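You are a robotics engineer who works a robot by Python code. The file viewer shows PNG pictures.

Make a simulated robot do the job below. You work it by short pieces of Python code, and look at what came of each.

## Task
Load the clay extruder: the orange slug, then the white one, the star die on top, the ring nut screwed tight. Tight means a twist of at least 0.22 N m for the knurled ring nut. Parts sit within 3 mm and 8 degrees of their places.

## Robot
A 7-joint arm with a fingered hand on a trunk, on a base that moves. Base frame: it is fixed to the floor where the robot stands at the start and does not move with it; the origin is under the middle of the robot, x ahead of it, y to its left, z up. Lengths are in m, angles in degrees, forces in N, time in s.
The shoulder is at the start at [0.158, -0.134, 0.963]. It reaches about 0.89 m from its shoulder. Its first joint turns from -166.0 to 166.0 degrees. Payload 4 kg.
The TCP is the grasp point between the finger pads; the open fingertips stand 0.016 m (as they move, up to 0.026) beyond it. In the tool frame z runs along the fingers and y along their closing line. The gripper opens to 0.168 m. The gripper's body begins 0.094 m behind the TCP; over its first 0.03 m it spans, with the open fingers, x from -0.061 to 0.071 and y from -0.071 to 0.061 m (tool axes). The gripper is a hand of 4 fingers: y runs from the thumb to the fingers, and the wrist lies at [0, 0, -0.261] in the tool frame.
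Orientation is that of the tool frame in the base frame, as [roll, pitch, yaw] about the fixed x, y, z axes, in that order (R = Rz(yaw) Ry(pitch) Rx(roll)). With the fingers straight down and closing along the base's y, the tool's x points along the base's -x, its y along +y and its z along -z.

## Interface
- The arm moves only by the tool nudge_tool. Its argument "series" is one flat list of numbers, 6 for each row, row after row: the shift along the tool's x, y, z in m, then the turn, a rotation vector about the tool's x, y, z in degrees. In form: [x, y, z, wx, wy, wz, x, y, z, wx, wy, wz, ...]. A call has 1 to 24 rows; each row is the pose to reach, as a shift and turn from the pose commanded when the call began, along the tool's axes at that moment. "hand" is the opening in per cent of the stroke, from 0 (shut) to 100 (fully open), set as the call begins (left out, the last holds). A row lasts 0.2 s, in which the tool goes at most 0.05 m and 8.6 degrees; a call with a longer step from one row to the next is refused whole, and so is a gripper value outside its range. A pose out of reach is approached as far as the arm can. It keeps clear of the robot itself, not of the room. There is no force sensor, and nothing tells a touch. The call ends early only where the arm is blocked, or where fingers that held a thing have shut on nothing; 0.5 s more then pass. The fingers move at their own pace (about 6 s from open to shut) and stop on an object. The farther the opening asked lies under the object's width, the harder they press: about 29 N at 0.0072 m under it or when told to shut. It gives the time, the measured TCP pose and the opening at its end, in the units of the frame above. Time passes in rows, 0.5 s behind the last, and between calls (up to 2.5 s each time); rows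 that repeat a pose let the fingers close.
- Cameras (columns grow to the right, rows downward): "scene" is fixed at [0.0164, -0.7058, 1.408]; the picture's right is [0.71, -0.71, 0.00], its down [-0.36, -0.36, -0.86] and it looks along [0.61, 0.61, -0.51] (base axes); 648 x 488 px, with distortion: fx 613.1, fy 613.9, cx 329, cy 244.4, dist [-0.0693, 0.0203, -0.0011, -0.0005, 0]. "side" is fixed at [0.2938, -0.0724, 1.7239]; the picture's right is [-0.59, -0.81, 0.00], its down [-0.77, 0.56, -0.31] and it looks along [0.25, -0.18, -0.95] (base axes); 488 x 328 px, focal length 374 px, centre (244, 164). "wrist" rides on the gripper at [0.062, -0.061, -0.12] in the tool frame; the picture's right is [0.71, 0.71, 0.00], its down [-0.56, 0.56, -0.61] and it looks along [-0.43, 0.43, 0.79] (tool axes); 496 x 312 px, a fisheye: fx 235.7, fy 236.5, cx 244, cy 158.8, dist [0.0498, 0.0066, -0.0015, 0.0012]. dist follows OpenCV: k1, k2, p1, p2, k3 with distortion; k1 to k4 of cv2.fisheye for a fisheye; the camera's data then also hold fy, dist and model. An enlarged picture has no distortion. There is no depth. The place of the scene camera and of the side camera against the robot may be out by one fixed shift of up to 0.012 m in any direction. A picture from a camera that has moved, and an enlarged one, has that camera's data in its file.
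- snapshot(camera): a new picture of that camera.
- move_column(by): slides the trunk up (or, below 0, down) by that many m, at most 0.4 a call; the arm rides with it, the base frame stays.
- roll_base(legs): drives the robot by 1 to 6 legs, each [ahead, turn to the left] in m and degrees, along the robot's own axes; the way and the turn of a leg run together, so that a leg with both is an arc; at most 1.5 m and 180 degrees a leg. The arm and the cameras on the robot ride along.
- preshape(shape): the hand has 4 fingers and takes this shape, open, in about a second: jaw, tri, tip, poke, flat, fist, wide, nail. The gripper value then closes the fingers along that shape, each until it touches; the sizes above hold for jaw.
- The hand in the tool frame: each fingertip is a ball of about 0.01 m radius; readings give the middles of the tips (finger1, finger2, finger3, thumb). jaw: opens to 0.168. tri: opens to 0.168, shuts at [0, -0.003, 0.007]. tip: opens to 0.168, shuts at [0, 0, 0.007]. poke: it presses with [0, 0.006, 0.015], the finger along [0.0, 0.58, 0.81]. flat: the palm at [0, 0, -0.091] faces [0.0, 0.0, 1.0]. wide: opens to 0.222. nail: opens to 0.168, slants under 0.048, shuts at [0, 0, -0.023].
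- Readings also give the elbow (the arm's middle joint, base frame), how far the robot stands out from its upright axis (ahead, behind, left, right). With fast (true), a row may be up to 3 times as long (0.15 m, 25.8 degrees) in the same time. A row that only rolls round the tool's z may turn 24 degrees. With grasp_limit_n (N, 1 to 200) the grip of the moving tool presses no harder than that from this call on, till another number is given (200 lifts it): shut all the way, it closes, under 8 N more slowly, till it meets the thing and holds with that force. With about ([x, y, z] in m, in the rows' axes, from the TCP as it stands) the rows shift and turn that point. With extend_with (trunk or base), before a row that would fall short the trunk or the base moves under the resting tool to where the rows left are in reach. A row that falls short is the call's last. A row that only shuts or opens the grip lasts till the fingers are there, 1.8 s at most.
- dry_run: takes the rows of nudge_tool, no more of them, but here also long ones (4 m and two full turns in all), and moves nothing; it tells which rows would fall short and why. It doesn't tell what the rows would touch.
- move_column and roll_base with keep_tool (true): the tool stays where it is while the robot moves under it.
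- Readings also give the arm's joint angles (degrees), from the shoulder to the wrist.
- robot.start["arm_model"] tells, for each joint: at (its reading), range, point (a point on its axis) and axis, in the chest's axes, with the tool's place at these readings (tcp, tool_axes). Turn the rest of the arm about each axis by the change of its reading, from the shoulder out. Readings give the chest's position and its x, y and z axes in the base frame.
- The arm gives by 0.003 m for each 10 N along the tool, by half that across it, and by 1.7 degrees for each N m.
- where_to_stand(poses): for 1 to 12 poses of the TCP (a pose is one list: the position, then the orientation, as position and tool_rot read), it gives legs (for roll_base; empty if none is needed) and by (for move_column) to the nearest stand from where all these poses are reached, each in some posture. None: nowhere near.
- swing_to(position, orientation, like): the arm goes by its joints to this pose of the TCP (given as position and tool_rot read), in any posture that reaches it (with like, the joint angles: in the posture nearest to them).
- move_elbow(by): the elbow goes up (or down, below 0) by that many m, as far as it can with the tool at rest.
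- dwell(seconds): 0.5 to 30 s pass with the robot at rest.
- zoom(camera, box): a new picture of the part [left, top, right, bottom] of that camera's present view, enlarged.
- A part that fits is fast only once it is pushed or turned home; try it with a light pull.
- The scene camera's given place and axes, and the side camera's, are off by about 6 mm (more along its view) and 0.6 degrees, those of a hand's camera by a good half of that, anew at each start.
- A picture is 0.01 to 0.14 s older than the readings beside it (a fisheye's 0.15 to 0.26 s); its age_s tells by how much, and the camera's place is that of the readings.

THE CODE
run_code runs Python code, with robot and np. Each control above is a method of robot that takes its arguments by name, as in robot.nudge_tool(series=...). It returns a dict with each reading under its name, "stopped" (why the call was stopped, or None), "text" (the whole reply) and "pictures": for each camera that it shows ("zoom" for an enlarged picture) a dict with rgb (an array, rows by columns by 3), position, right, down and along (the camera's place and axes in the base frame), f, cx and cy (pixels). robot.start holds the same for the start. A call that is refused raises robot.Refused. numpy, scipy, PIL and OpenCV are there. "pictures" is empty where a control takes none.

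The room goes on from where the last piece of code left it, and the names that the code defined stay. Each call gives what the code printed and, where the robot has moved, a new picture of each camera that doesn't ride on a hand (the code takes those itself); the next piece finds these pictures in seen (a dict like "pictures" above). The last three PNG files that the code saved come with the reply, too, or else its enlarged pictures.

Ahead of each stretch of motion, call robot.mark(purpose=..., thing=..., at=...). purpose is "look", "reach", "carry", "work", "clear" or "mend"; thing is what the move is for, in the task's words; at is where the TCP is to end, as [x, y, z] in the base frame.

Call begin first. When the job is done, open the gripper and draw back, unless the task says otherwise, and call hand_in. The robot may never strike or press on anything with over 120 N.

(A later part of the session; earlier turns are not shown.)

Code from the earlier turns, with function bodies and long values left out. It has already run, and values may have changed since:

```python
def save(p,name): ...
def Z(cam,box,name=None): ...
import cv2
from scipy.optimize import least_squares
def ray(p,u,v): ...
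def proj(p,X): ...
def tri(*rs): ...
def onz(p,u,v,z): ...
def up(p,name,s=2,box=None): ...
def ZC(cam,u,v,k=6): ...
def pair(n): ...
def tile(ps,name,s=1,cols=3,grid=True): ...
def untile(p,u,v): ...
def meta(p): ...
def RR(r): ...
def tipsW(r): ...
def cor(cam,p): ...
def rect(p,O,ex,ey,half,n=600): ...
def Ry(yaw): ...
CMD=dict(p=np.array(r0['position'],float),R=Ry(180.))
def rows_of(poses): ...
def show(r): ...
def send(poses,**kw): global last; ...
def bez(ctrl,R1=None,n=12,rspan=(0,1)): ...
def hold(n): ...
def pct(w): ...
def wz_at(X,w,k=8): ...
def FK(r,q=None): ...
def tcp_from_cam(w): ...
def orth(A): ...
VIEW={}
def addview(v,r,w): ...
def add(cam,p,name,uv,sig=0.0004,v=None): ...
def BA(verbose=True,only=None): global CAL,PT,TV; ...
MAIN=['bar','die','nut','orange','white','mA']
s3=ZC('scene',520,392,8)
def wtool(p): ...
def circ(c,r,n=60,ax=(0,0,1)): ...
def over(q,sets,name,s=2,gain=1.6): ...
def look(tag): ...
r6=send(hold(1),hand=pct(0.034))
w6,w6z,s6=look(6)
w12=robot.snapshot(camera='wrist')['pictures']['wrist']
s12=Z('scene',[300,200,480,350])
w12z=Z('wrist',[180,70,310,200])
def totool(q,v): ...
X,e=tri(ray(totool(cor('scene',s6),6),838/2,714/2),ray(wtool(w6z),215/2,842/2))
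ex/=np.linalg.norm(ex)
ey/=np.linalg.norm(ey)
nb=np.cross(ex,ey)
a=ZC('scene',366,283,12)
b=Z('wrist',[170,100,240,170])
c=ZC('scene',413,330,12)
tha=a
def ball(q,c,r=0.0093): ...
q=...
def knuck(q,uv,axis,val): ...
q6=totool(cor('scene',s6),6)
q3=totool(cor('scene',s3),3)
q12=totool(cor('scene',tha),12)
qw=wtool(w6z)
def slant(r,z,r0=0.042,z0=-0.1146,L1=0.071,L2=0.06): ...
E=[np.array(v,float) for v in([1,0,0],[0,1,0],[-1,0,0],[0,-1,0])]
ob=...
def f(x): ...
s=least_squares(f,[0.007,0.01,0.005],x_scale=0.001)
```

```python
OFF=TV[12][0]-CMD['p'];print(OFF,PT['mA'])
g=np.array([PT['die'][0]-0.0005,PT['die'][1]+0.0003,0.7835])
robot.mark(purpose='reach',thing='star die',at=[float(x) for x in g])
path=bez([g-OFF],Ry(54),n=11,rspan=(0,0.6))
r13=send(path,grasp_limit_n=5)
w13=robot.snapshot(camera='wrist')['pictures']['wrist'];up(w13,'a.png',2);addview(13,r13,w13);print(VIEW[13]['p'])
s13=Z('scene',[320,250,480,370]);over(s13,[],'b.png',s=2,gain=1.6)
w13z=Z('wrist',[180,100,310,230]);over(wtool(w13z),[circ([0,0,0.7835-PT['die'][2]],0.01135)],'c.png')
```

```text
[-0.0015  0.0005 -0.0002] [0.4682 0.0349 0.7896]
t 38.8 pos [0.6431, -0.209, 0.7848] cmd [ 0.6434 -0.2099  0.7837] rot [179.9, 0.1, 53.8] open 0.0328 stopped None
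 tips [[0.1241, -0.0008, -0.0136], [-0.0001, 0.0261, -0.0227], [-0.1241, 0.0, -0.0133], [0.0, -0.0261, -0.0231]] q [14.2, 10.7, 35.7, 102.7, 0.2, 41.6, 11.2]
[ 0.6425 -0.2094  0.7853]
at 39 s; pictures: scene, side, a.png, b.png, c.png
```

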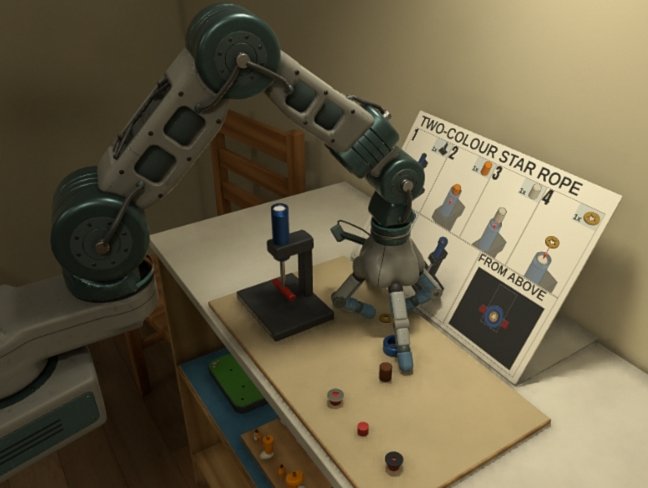

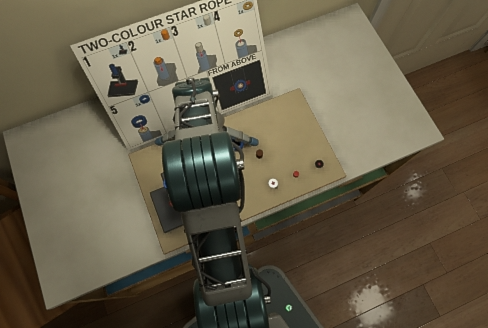

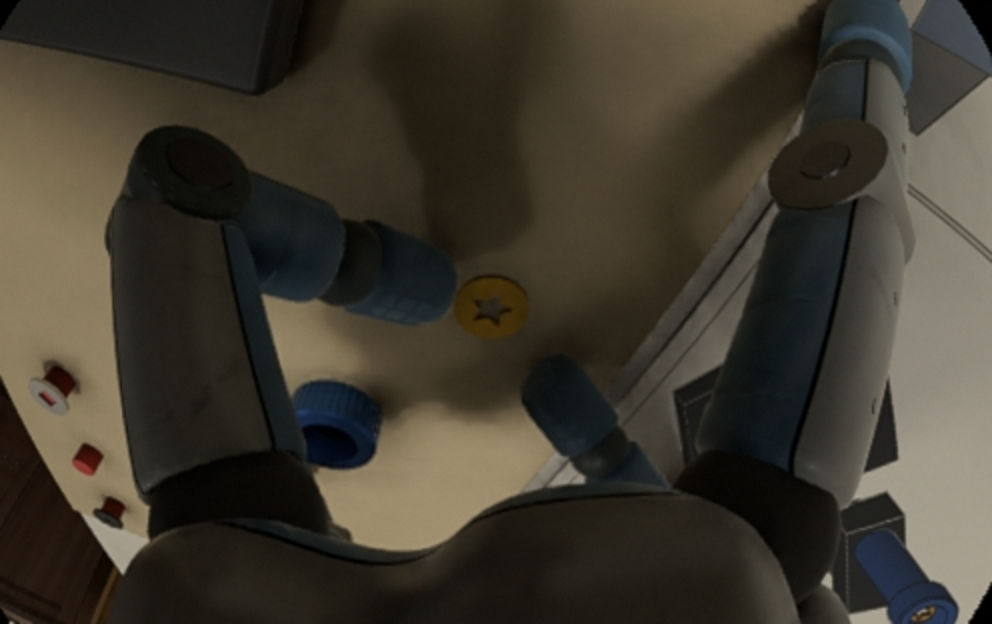

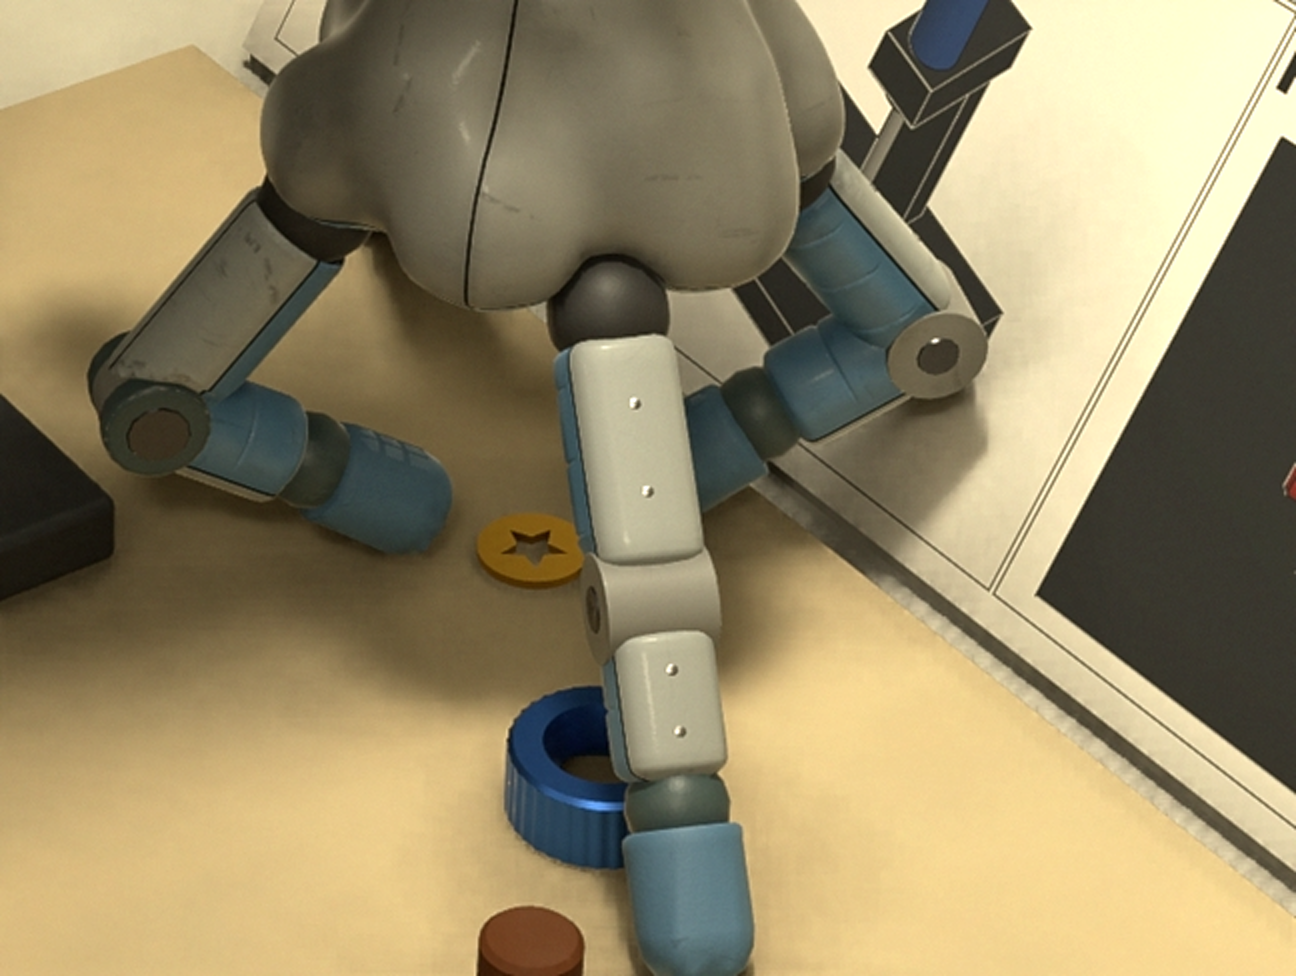

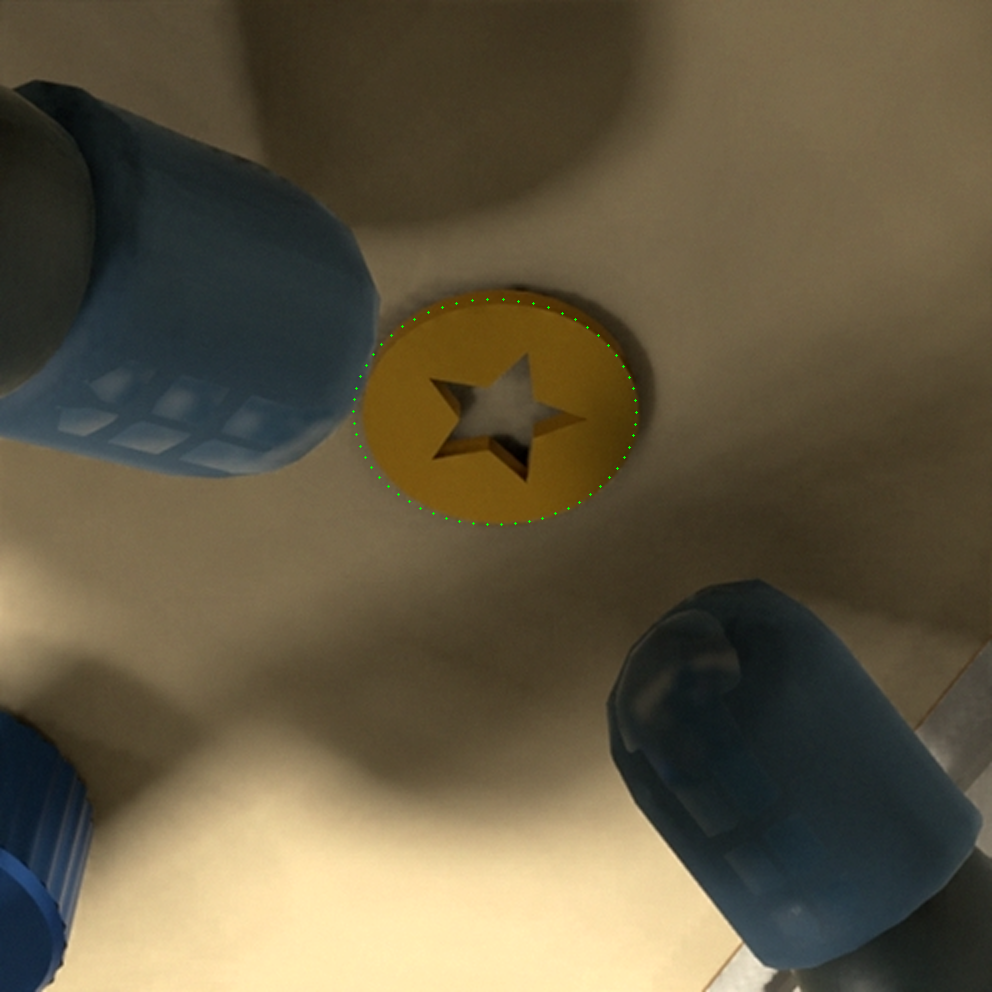

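```python
def shift(a,b,box,m=6):
    A=cv2.cvtColor(np.asarray(a['rgb']).astype(np.uint8),cv2.COLOR_RGB2GRAY).astype(np.float32);B=cv2.cvtColor(np.asarray(b['rgb']).astype(np.uint8),cv2.COLOR_RGB2GRAY).astype(np.float32)
    l,t,r_,bt=box;k=8
    T=cv2.resize(A[t:bt,l:r_],None,fx=k,fy=k,interpolation=cv2.INTER_CUBIC);I=cv2.resize(B[t-m:bt+m,l-m:r_+m],None,fx=k,fy=k,interpolation=cv2.INTER_CUBIC)
    R=cv2.matchTemplate(I,T,cv2.TM_CCOEFF_NORMED);_,mx,_,loc=cv2.minMaxLoc(R);return np.array(loc)/k-m,round(mx,3)
print('knuckle',shift(w12,w13,(396,68,430,94)),'tip',shift(w12,w13,(415,12,450,38)))
f13=Z('wrist',[375,0,485,110]);over(f13,[],'a.png',s=1.5)
g13=ZC('scene',404,352,8);over(g13,[],'b.png',s=1.5)
add('wrist',w13z,'die',(501/2,416/2),0.0002,13);BA(only=MAIN)
```

```text
knuckle (array([0.375, 0.   ]), 0.952) tip (array([ 0.75, -0.25]), 0.988)
cost 30.95395435680073 79
scene [-2.6977  7.929   2.8268] [0.1548 0.2676 0.3159]
side [ 1.81   -1.4783  9.0417] [ 0.1621  0.0565 -0.2   ]
wrist [-0.8441  1.6924  3.7099] [-0.2616 -0.2001 -0.1567]
view 0 [ 0.3864 -0.0285  1.0821] [ 0.6956 -0.1008  0.4014] vs cmd [-229.6966  437.3045  219.4822]
view 1 [ 0.445  -0.0286  1.0824] [-0.7045 -0.2486  0.1907] vs cmd [-171.1392  437.1835  219.7958]
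view 2 [ 0.614  -0.4653  0.8629] [-0.0728  0.4936 -0.3916] vs cmd [-2.0689  0.5291  0.2415]
view 3 [ 0.6155 -0.4666  0.8167] [-0.0895 -0.0181 -0.1221] vs cmd [-1.8701  0.3496  0.4971]
view 4 [ 0.5438 -0.0712  1.0135] [0. 0. 0.] vs cmd [-2.0015  1.186  -0.6509]
view 6 [ 0.5443 -0.0726  0.9967] [ 0.0043 -0.022  -0.0197] vs cmd [-1.7554  0.8705 -0.4242]
view 7 [ 0.4788 -0.3326  0.8463] [0.2954 0.1298 0.0189] vs cmd [-1.9599  0.9109 -0.1614]
view 10 [ 0.5441 -0.0728  0.9962] [-0.098   0.3241 -0.1752] vs cmd [-1.4753  0.5558 -0.9901]
view 12 [ 0.6427 -0.2103  0.8346] [ 0.4723 -0.835   0.4715] vs cmd [-1.3813  0.3712 -0.1296]
view 13 [ 0.642  -0.2092  0.785 ] [-0.4987  0.2947 -0.2816] vs cmd [-1.4334  0.7407  1.2899]
bar [ 0.5445 -0.0718  0.9796] [0.4 0.4 0.6]
die [ 0.6425 -0.2098  0.7919] [0.4 0.4 0.6]
mA [0.4684 0.0349 0.7897] [0.6 0.6 0.7]
nut [ 0.5916 -0.2693  0.8058] [0.4 0.4 0.6]
orange [ 0.6159 -0.4664  0.8144] [0.5 0.4 0.6]
white [ 0.4788 -0.3329  0.8145] [0.4 0.4 0.6]
out scene None t2_2 2.32
at 39 s; pictures: a.png, b.png
```

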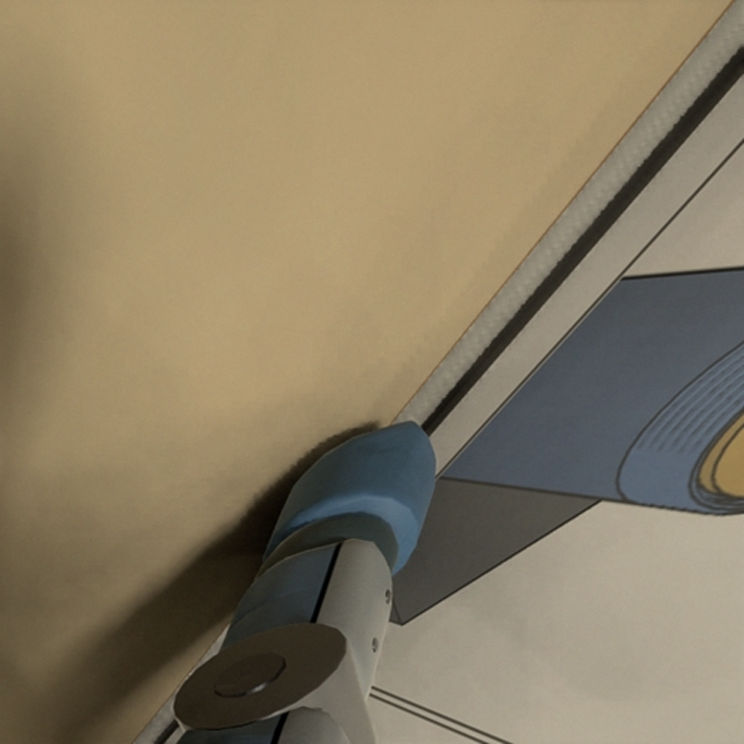

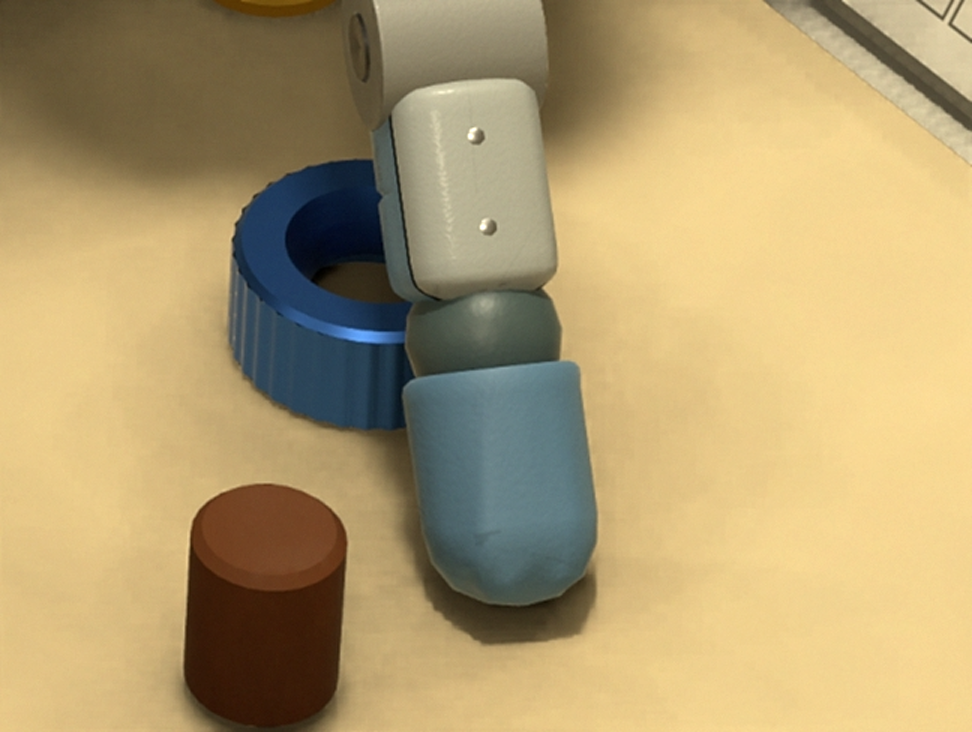

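```python
r14=send(bez([CMD['p']+[0.0002,0,-0.006]],n=4))
w14=robot.snapshot(camera='wrist')['pictures']['wrist'];addview(14,r14,w14);print(VIEW[14]['p'])
print('knuckle',shift(w12,w14,(396,68,430,94),10),'tip',shift(w12,w14,(415,12,450,38),10))
s14=Z('scene',[320,250,480,370]);over(s14,[],'b.png',s=2,gain=1.6)
sh=shift(s13,s14,(60,195,100,235),25);print('thumb knuckle px',sh, proj(cor('scene',s14),[[0.58,-0.17,0.84],[0.58,-0.17,0.839]]))
w14z=Z('wrist',[180,100,310,230]);over(wtool(w14z),[circ([0,0,VIEW[14]['p'][2]-PT['die'][2]],0.01135)],'c.png')
```

```text
t 40.1 pos [0.6423, -0.2095, 0.7824] cmd [ 0.6436 -0.2099  0.7777] rot [179.8, 0.2, 53.8] open 0.0328 stopped None
 tips [[0.1261, 0.0002, -0.015], [-0.0001, 0.0261, -0.0227], [-0.1257, -0.0006, -0.0142], [0.0, -0.0261, -0.0231]] q [14.1, 10.7, 36.1, 102.7, 0.3, 41.1, 11.2]
[ 0.6414 -0.2094  0.7827]
knuckle (array([10.  , -1.25]), 0.607) tip (array([ 8.25 , -1.875]), 0.965)
thumb knuckle px (array([0.375, 4.125]), 0.912) [[ 88.8826 200.1879]
 [ 88.8607 202.2899]]
at 40 s; pictures: scene, side, b.png, c.png
```

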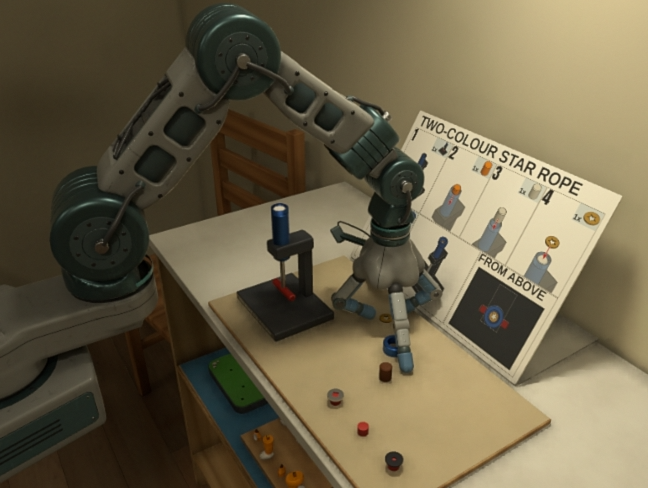

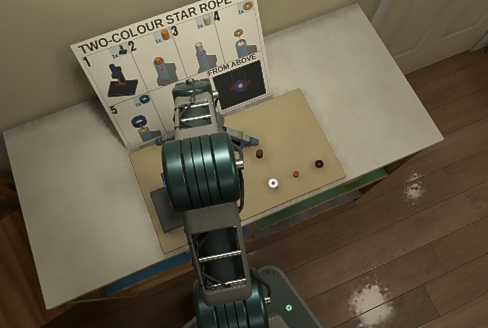

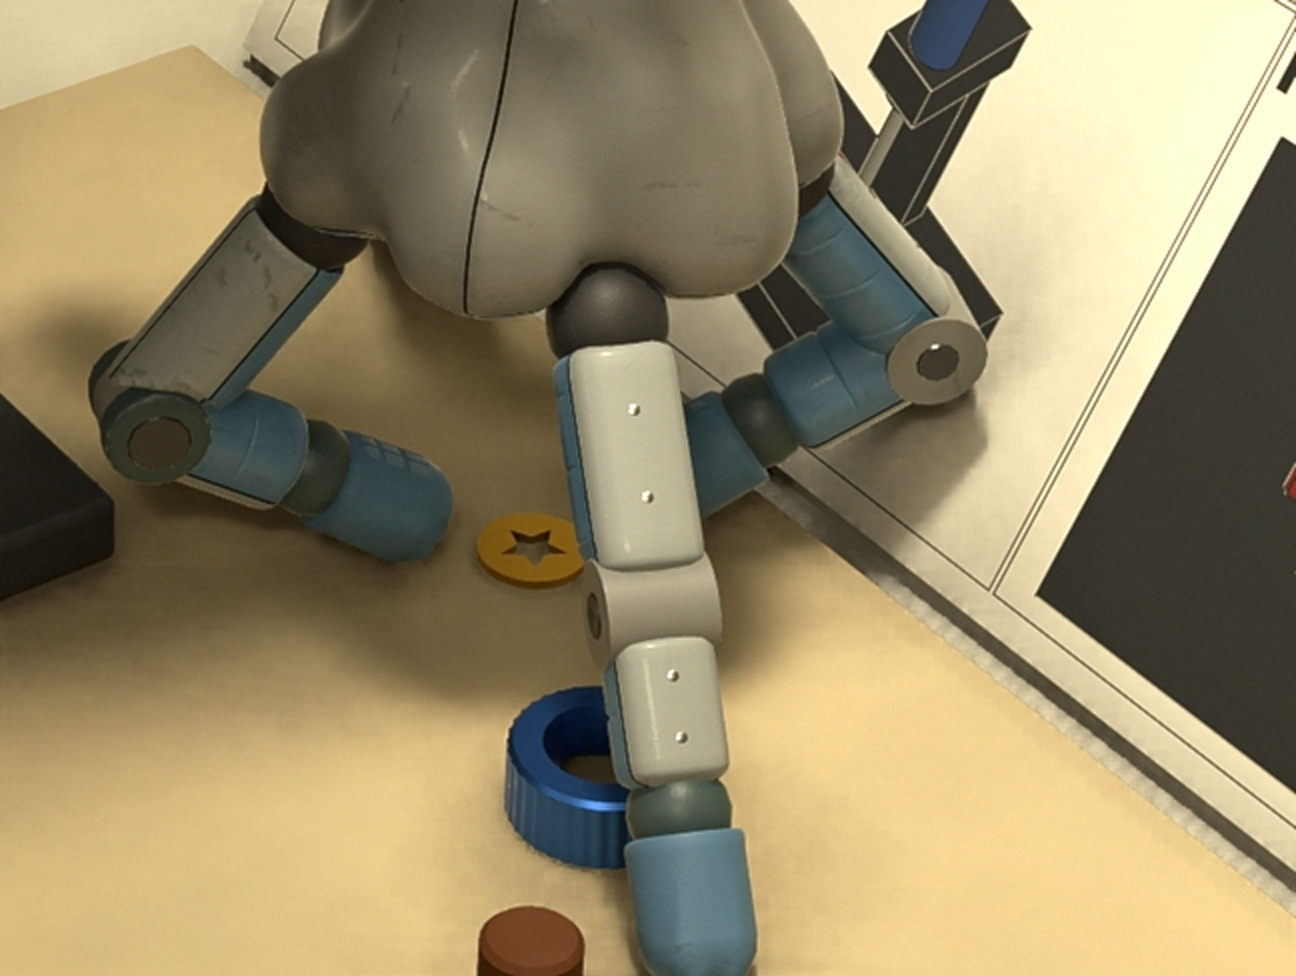

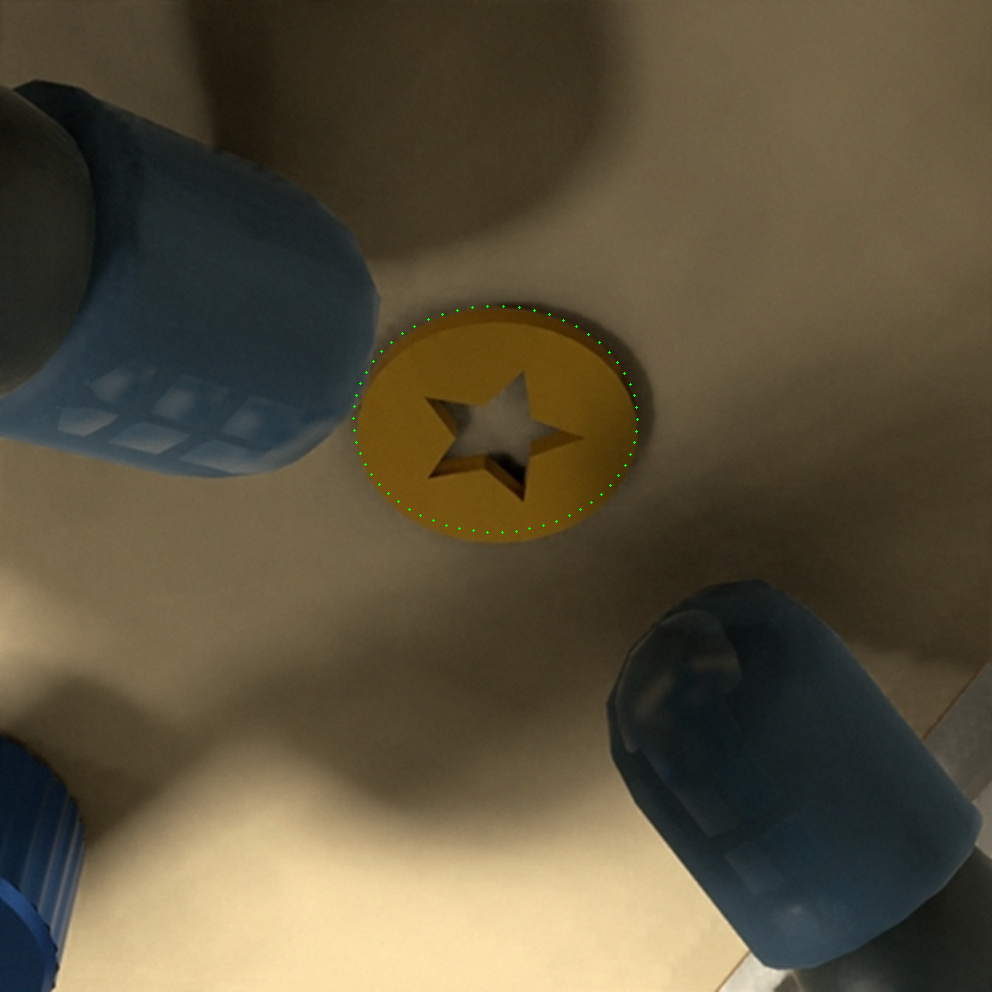

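```python
up(w14,'a.png',2)
t14=ZC('scene',372,314,16);over(t14,[],'b.png',gain=2.2,s=1.5)
k14=ZC('scene',436,296,16);over(k14,[],'c.png',gain=1.6,s=1.5)
add('wrist',w14z,'die',(498/2,435.5/2),0.0002,14);BA(False);print(TV[13][0],TV[14][0],PT['die'])
```

```text
[ 0.6418 -0.2093  0.785 ] [ 0.6419 -0.2092  0.7825] [ 0.6423 -0.2099  0.7921]
at 40 s; pictures: a.png, b.png, c.png
```

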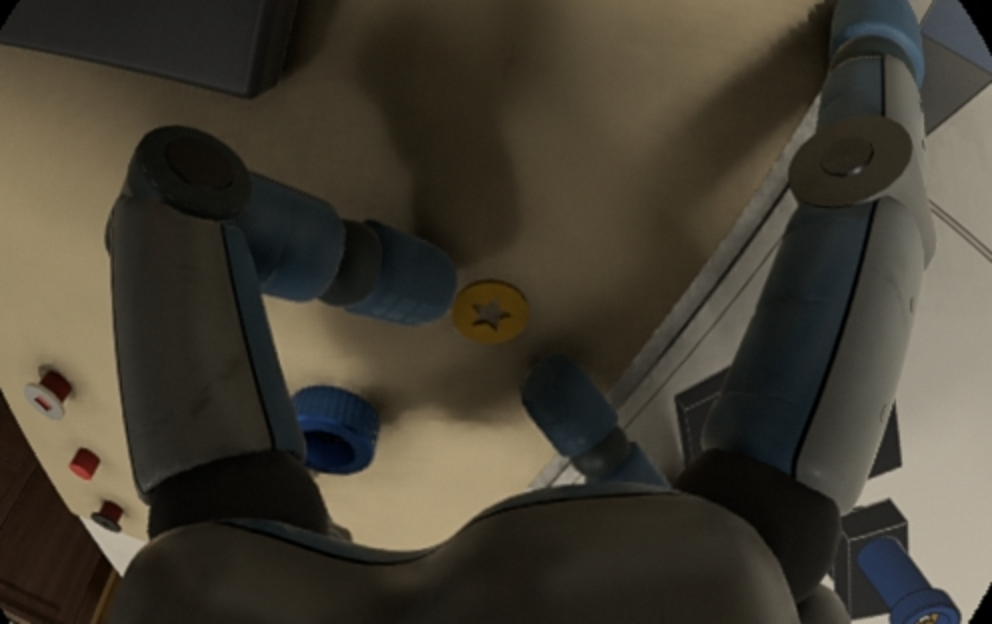

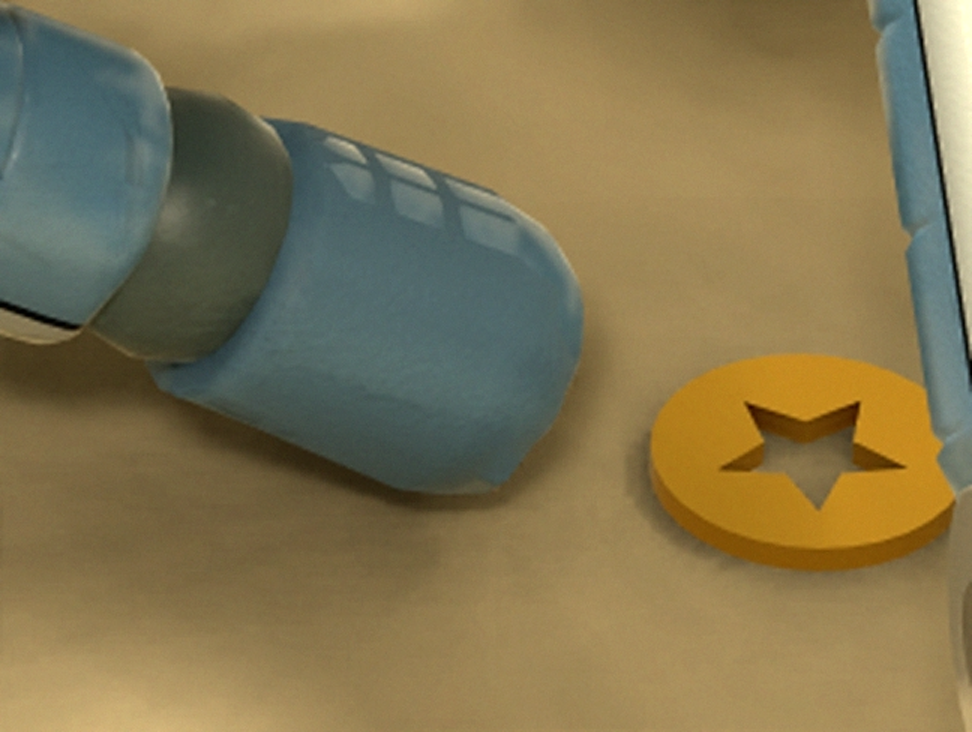

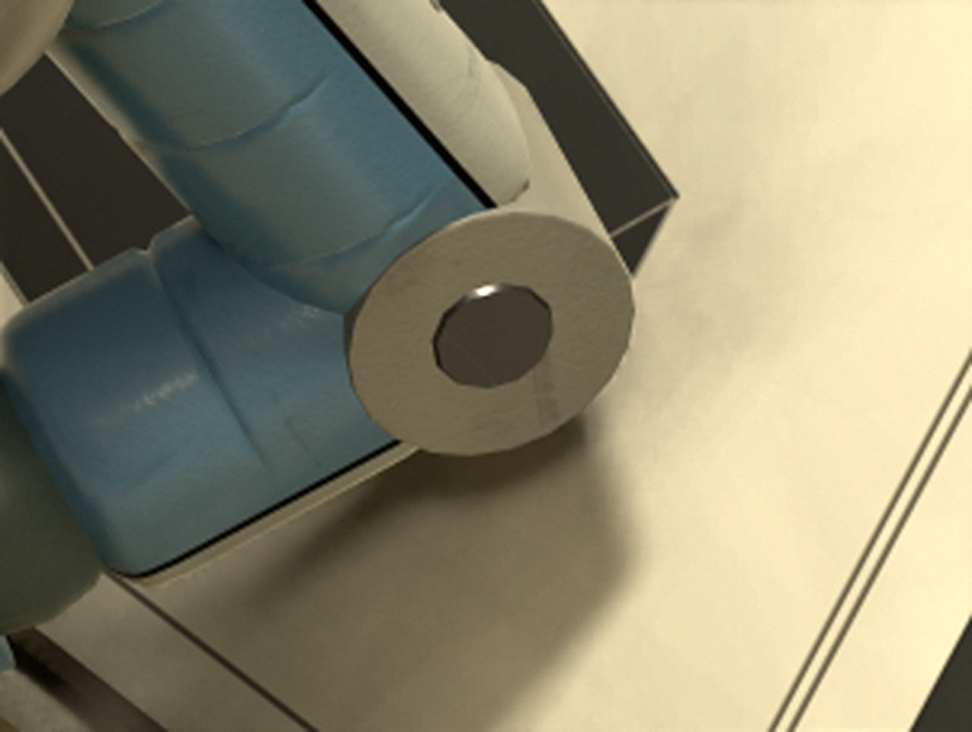

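```python
def diecheck(v,r):
    w=robot.snapshot(camera='wrist')['pictures']['wrist'];addview(v,r,w);print(VIEW[v]['p'])
    s=Z('scene',[320,250,480,370])
    sh=shift(s13,s,(60,195,100,235),25);print('sunk since 13 (mm)',sh[0][1]/2.1,sh,'board',shift(s13,s,(480,270,540,320),6),'f2 knuckle',shift(s13,s,(452,162,486,192),25))
    wz=Z('wrist',[180,100,310,230]);t=ZC('scene',376,314,16)
    up(w,'a.png',2);over(t,[],'b.png',gain=2.2,s=1.5);over(wtool(wz),[circ([0,0,VIEW[v]['p'][2]-PT['die'][2]],0.01135)],'c.png')
    return w,s,wz,t
r15=send(bez([CMD['p']+[0,0,-0.006]],n=4))
w15,s15,w15z,t15=diecheck(15,r15)
```

```text
t 41.4 pos [0.6428, -0.2104, 0.7822] cmd [ 0.6436 -0.2099  0.7717] rot [179.5, 0.0, 53.7] open 0.0328 stopped None
 tips [[0.1261, 0.0002, -0.015], [-0.0001, 0.0261, -0.0227], [-0.126, 0.0007, -0.0133], [0.0, -0.0261, -0.0231]] q [14.1, 10.7, 36.3, 102.8, 0.3, 40.5, 11.2]
[ 0.6419 -0.2096  0.7816]
sunk since 13 (mm) 3.571428571428571 (array([0. , 7.5]), 0.911) board (array([0., 0.]), 0.999) f2 knuckle (array([-0.875,  4.5  ]), 0.991)
at 41 s; pictures: scene, side, a.png, b.png, c.png
```

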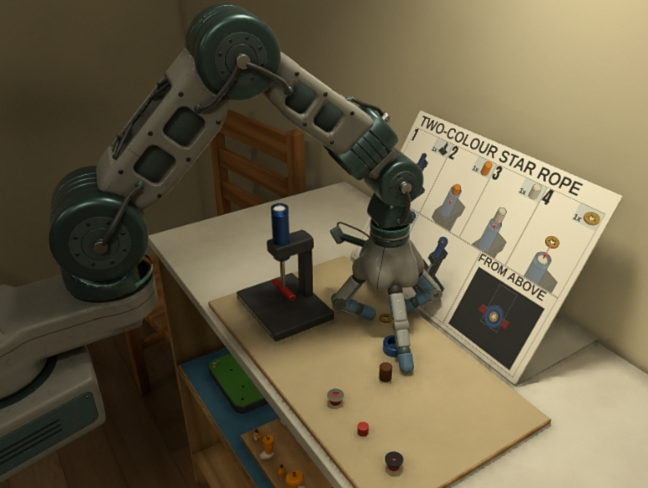

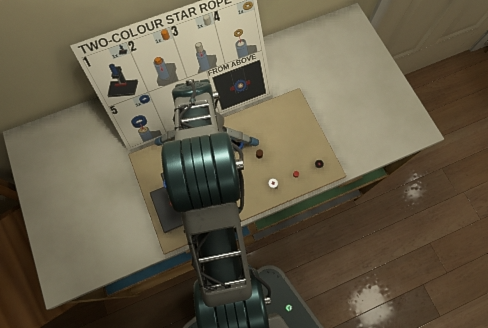

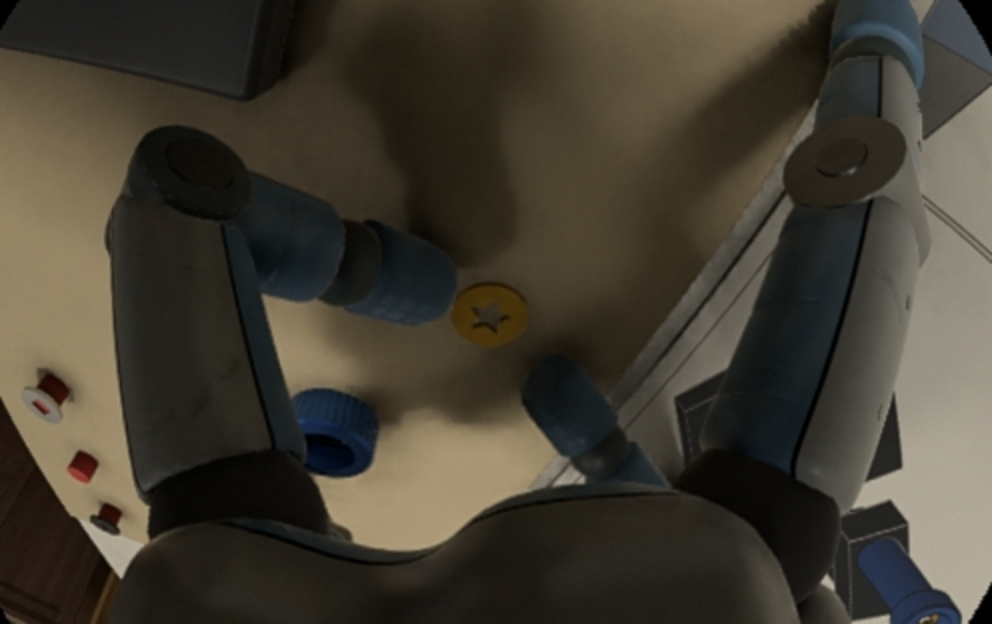

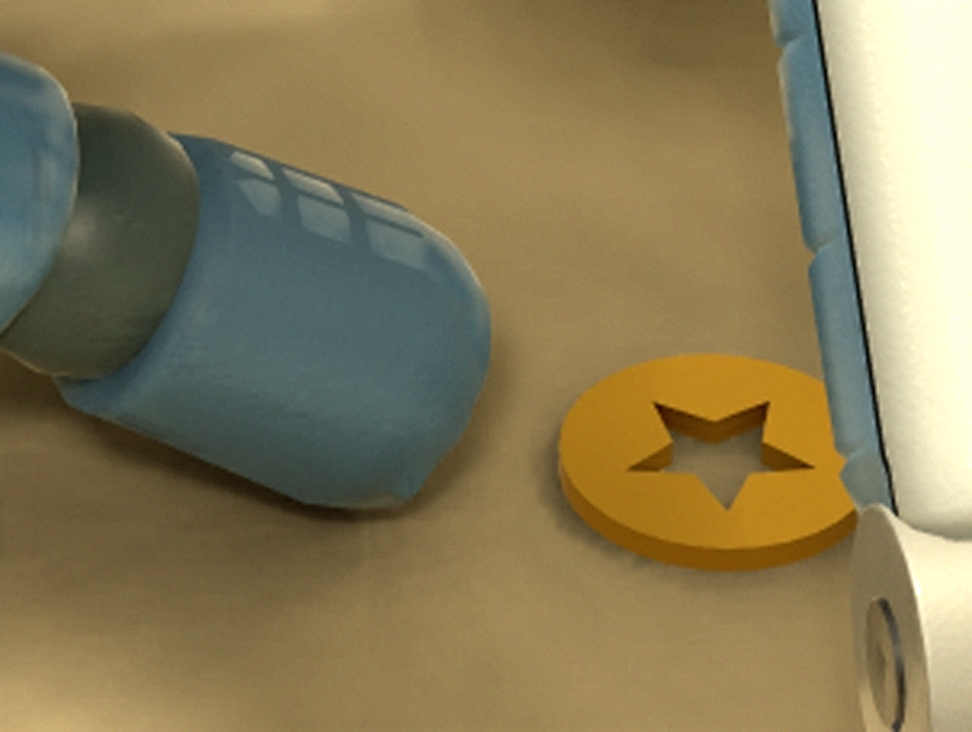

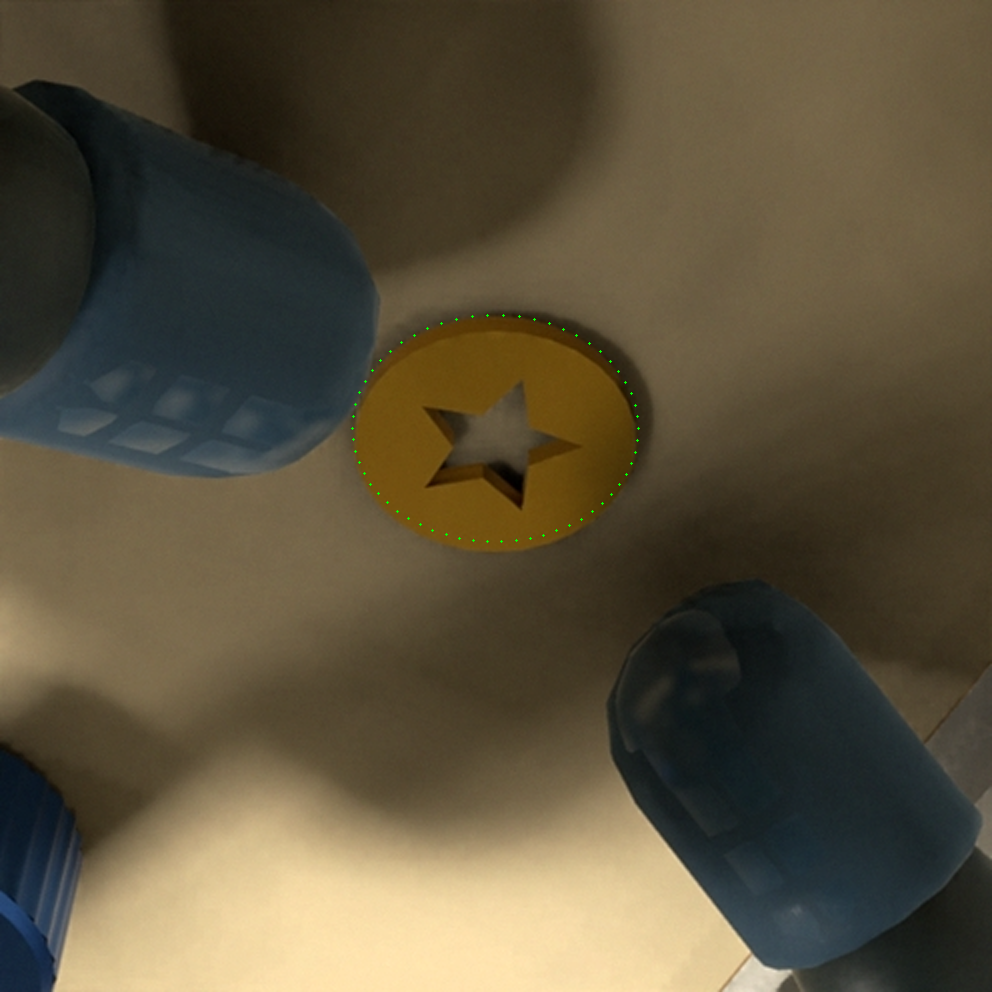

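```python
OFF=np.array([-0.0015,0.0005,-0.0002])
h=np.array([PT['die'][0]-0.004,PT['die'][1],0.862])
robot.mark(purpose='mend',thing='star die',at=[float(x) for x in h])
r=send(bez([CMD['p']+[0,0,0.05],h-OFF],Ry(60),n=9,rspan=(0.35,1)))
r=robot.preshape(shape='tip');show(r)
g=np.array([PT['die'][0],PT['die'][1],0.8135])
robot.mark(purpose='reach',thing='star die',at=[float(g[0]),float(g[1]),0.808])
r16=send(bez([g-OFF+[0,0,0.02],g-OFF],n=24),hand=pct(0.024))
w16=robot.snapshot(camera='wrist')['pictures']['wrist'];addview(16,r16,w16);print(VIEW[16]['p'])
w16z=Z('wrist',[195,85,295,185]);t16=ZC('scene',382,314,12)
up(w16,'a.png',2);over(t16,[],'b.png',gain=2,s=1.5);over(wtool(w16z),[circ([0,0,VIEW[16]['p'][2]-PT['die'][2]],0.01135)],'c.png')
```

```text
t 43.6 pos [0.6378, -0.2093, 0.8622] cmd [ 0.6398 -0.2104  0.8622] rot [179.9, -0.2, 59.8] open 0.0328 stopped None
 tips [[0.1239, -0.0002, -0.0113], [-0.0001, 0.0261, -0.0227], [-0.1243, 0.0001, -0.0127], [0.0, -0.0261, -0.0231]] q [15.2, 9.9, 25.1, 101.8, -0.3, 52.9, 5.4]
t 44.5 pos [0.6378, -0.2093, 0.862] cmd [ 0.6398 -0.2104  0.8622] rot [179.9, -0.2, 59.7] open 0.1634 stopped None
 tips [[0.1239, -0.0002, -0.0113], [0.0008, 0.089, 0.0079], [-0.1243, 0.0001, -0.0127], [0.0003, -0.0895, 0.0073]] q [15.2, 9.9, 25.1, 101.8, -0.3, 52.9, 5.5]
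t 51.5 pos [0.6412, -0.2099, 0.8145] cmd [ 0.6438 -0.2104  0.8137] rot [179.9, -0.2, 59.7] open 0.025 stopped None
 tips [[0.1243, -0.0003, -0.0131], [-0.0003, 0.0223, 0.0072], [-0.1253, -0.0001, -0.0132], [0.0002, -0.0214, 0.0059]] q [15.0, 9.9, 31.7, 102.6, -0.3, 45.7, 5.6]
[ 0.6406 -0.2101  0.8136]
at 52 s; pictures: scene, side, a.png, b.png, c.png
```

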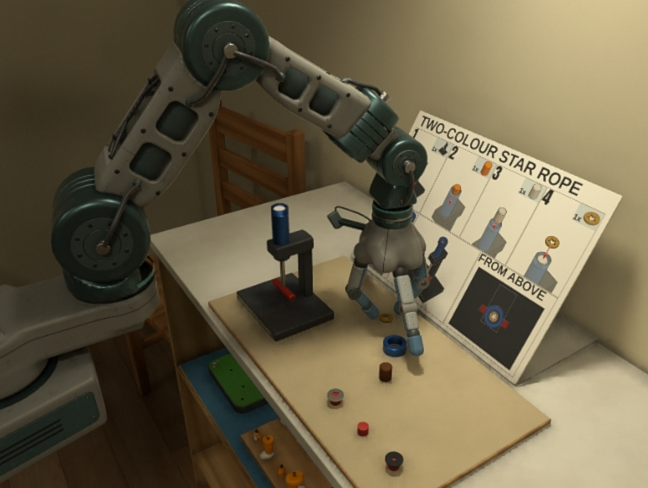

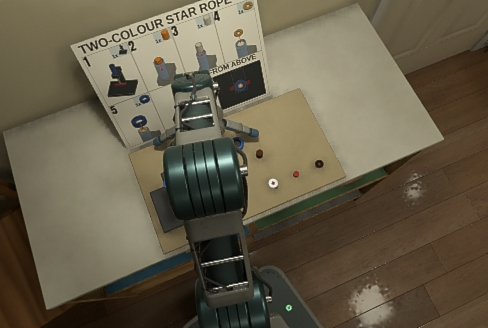

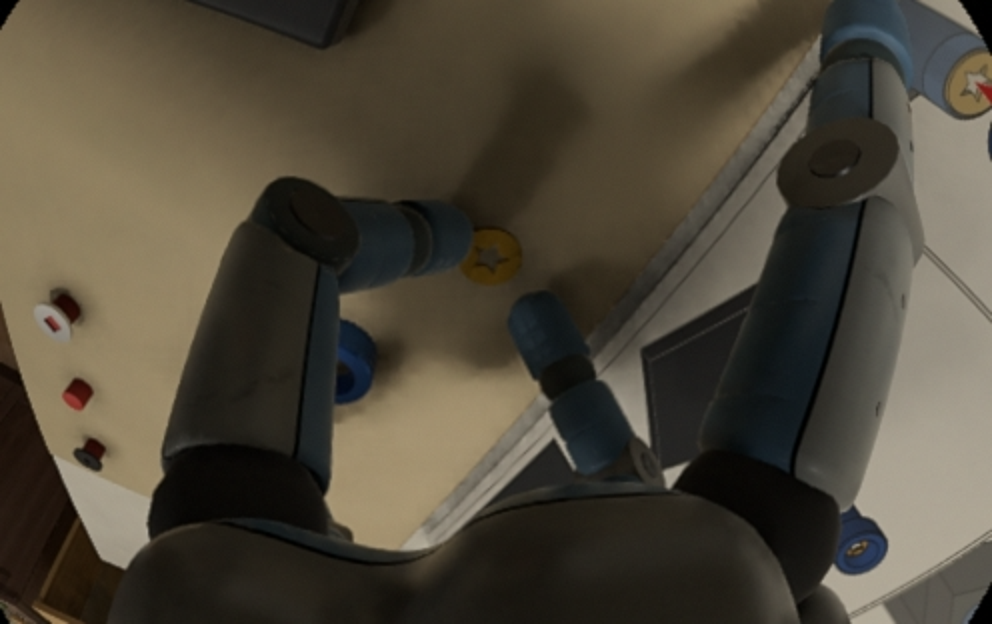

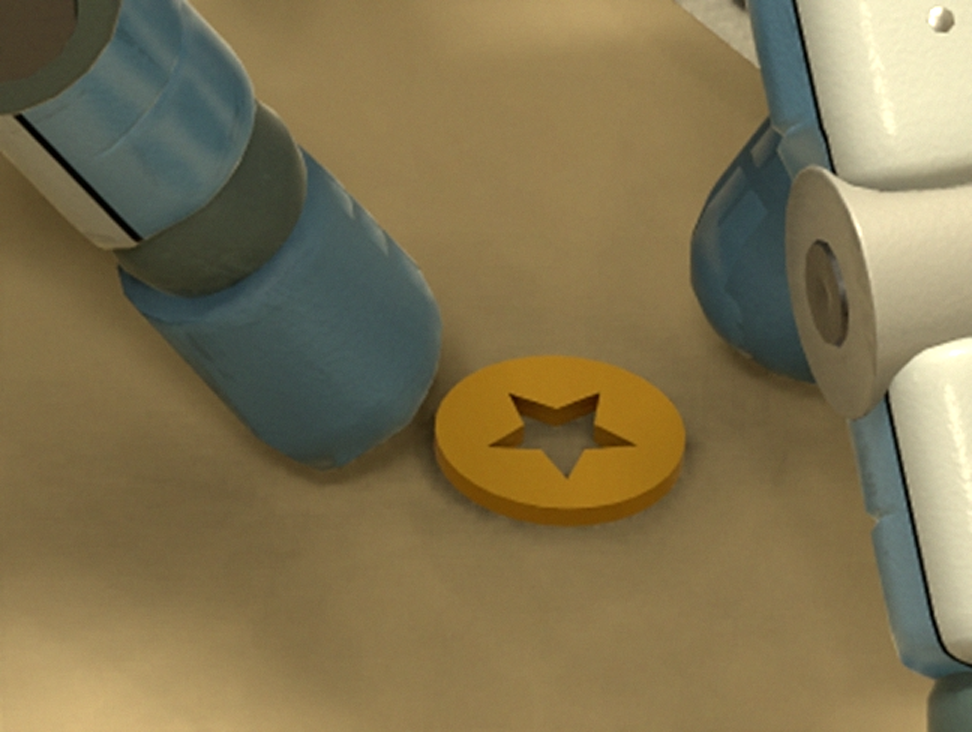

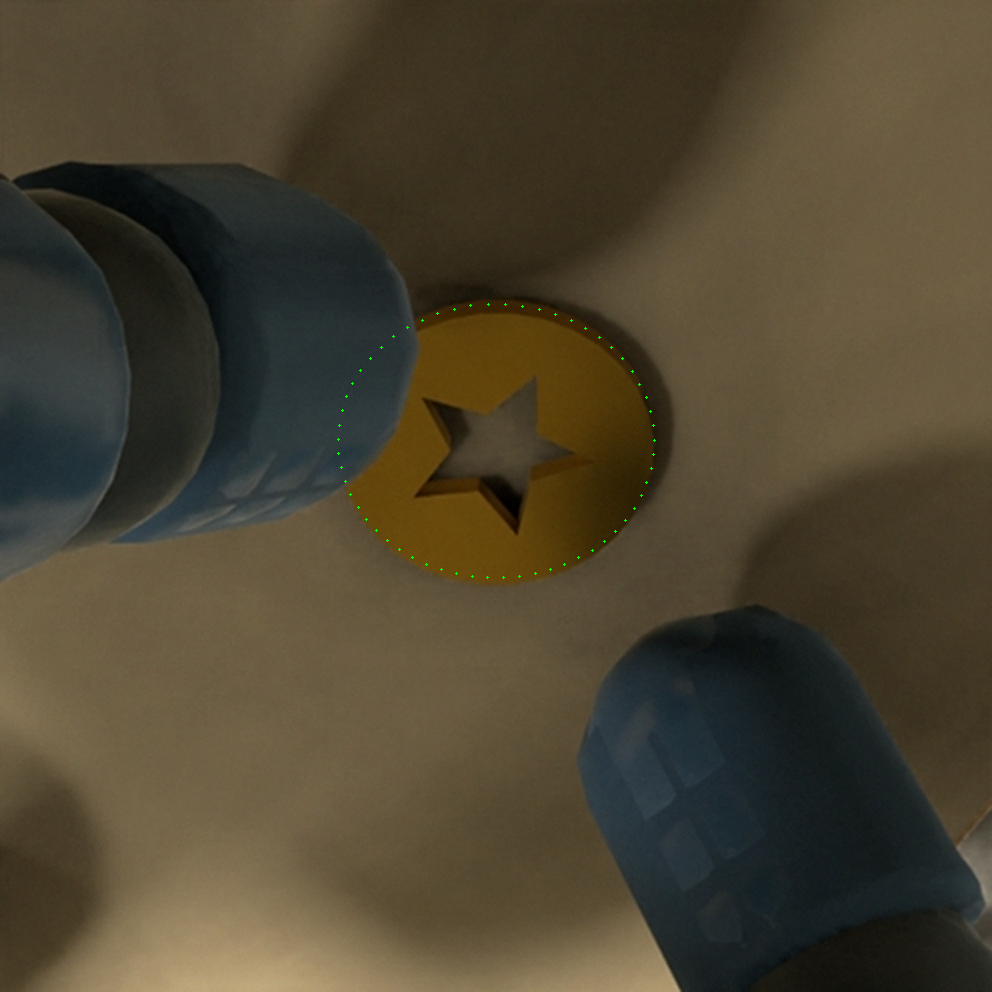

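```python
r17=send(bez([CMD['p']+[-0.0003,-0.0003,-0.0063]],n=4))
w17=robot.snapshot(camera='wrist')['pictures']['wrist'];addview(17,r17,w17);print(VIEW[17]['p'])
w17z=Z('wrist',[195,85,295,185]);t17=ZC('scene',382,314,12)
print('thumb',shift(t16,t17,(90,60,200,190),50),'f3',shift(t16,t17,(530,150,580,240),50),proj(cor('scene',t17),[[0.62,-0.2,0.82],[0.62,-0.2,0.819]]))
over(t17,[],'b.png',gain=2,s=1.5);over(wtool(w17z),[circ([0,0,VIEW[17]['p'][2]-PT['die'][2]],0.01135)],'c.png')
```

```text
t 52.6 pos [0.6421, -0.2103, 0.8079] cmd [ 0.6435 -0.2107  0.8074] rot [179.8, -0.2, 59.7] open 0.0252 stopped None
 tips [[0.1243, -0.0003, -0.0131], [-0.0005, 0.0212, 0.0068], [-0.1253, -0.0001, -0.0132], [0.0002, -0.0214, 0.0059]] q [15.0, 9.9, 32.4, 102.6, -0.2, 44.7, 5.6]
[ 0.6415 -0.2108  0.8079]
thumb (array([ 2.375, 34.5  ]), 0.99) f3 (array([ 0.5, 37.5]), 0.993) [[216.8559 160.785 ]
 [216.5987 166.8773]]
at 53 s; pictures: scene, side, b.png, c.png
```

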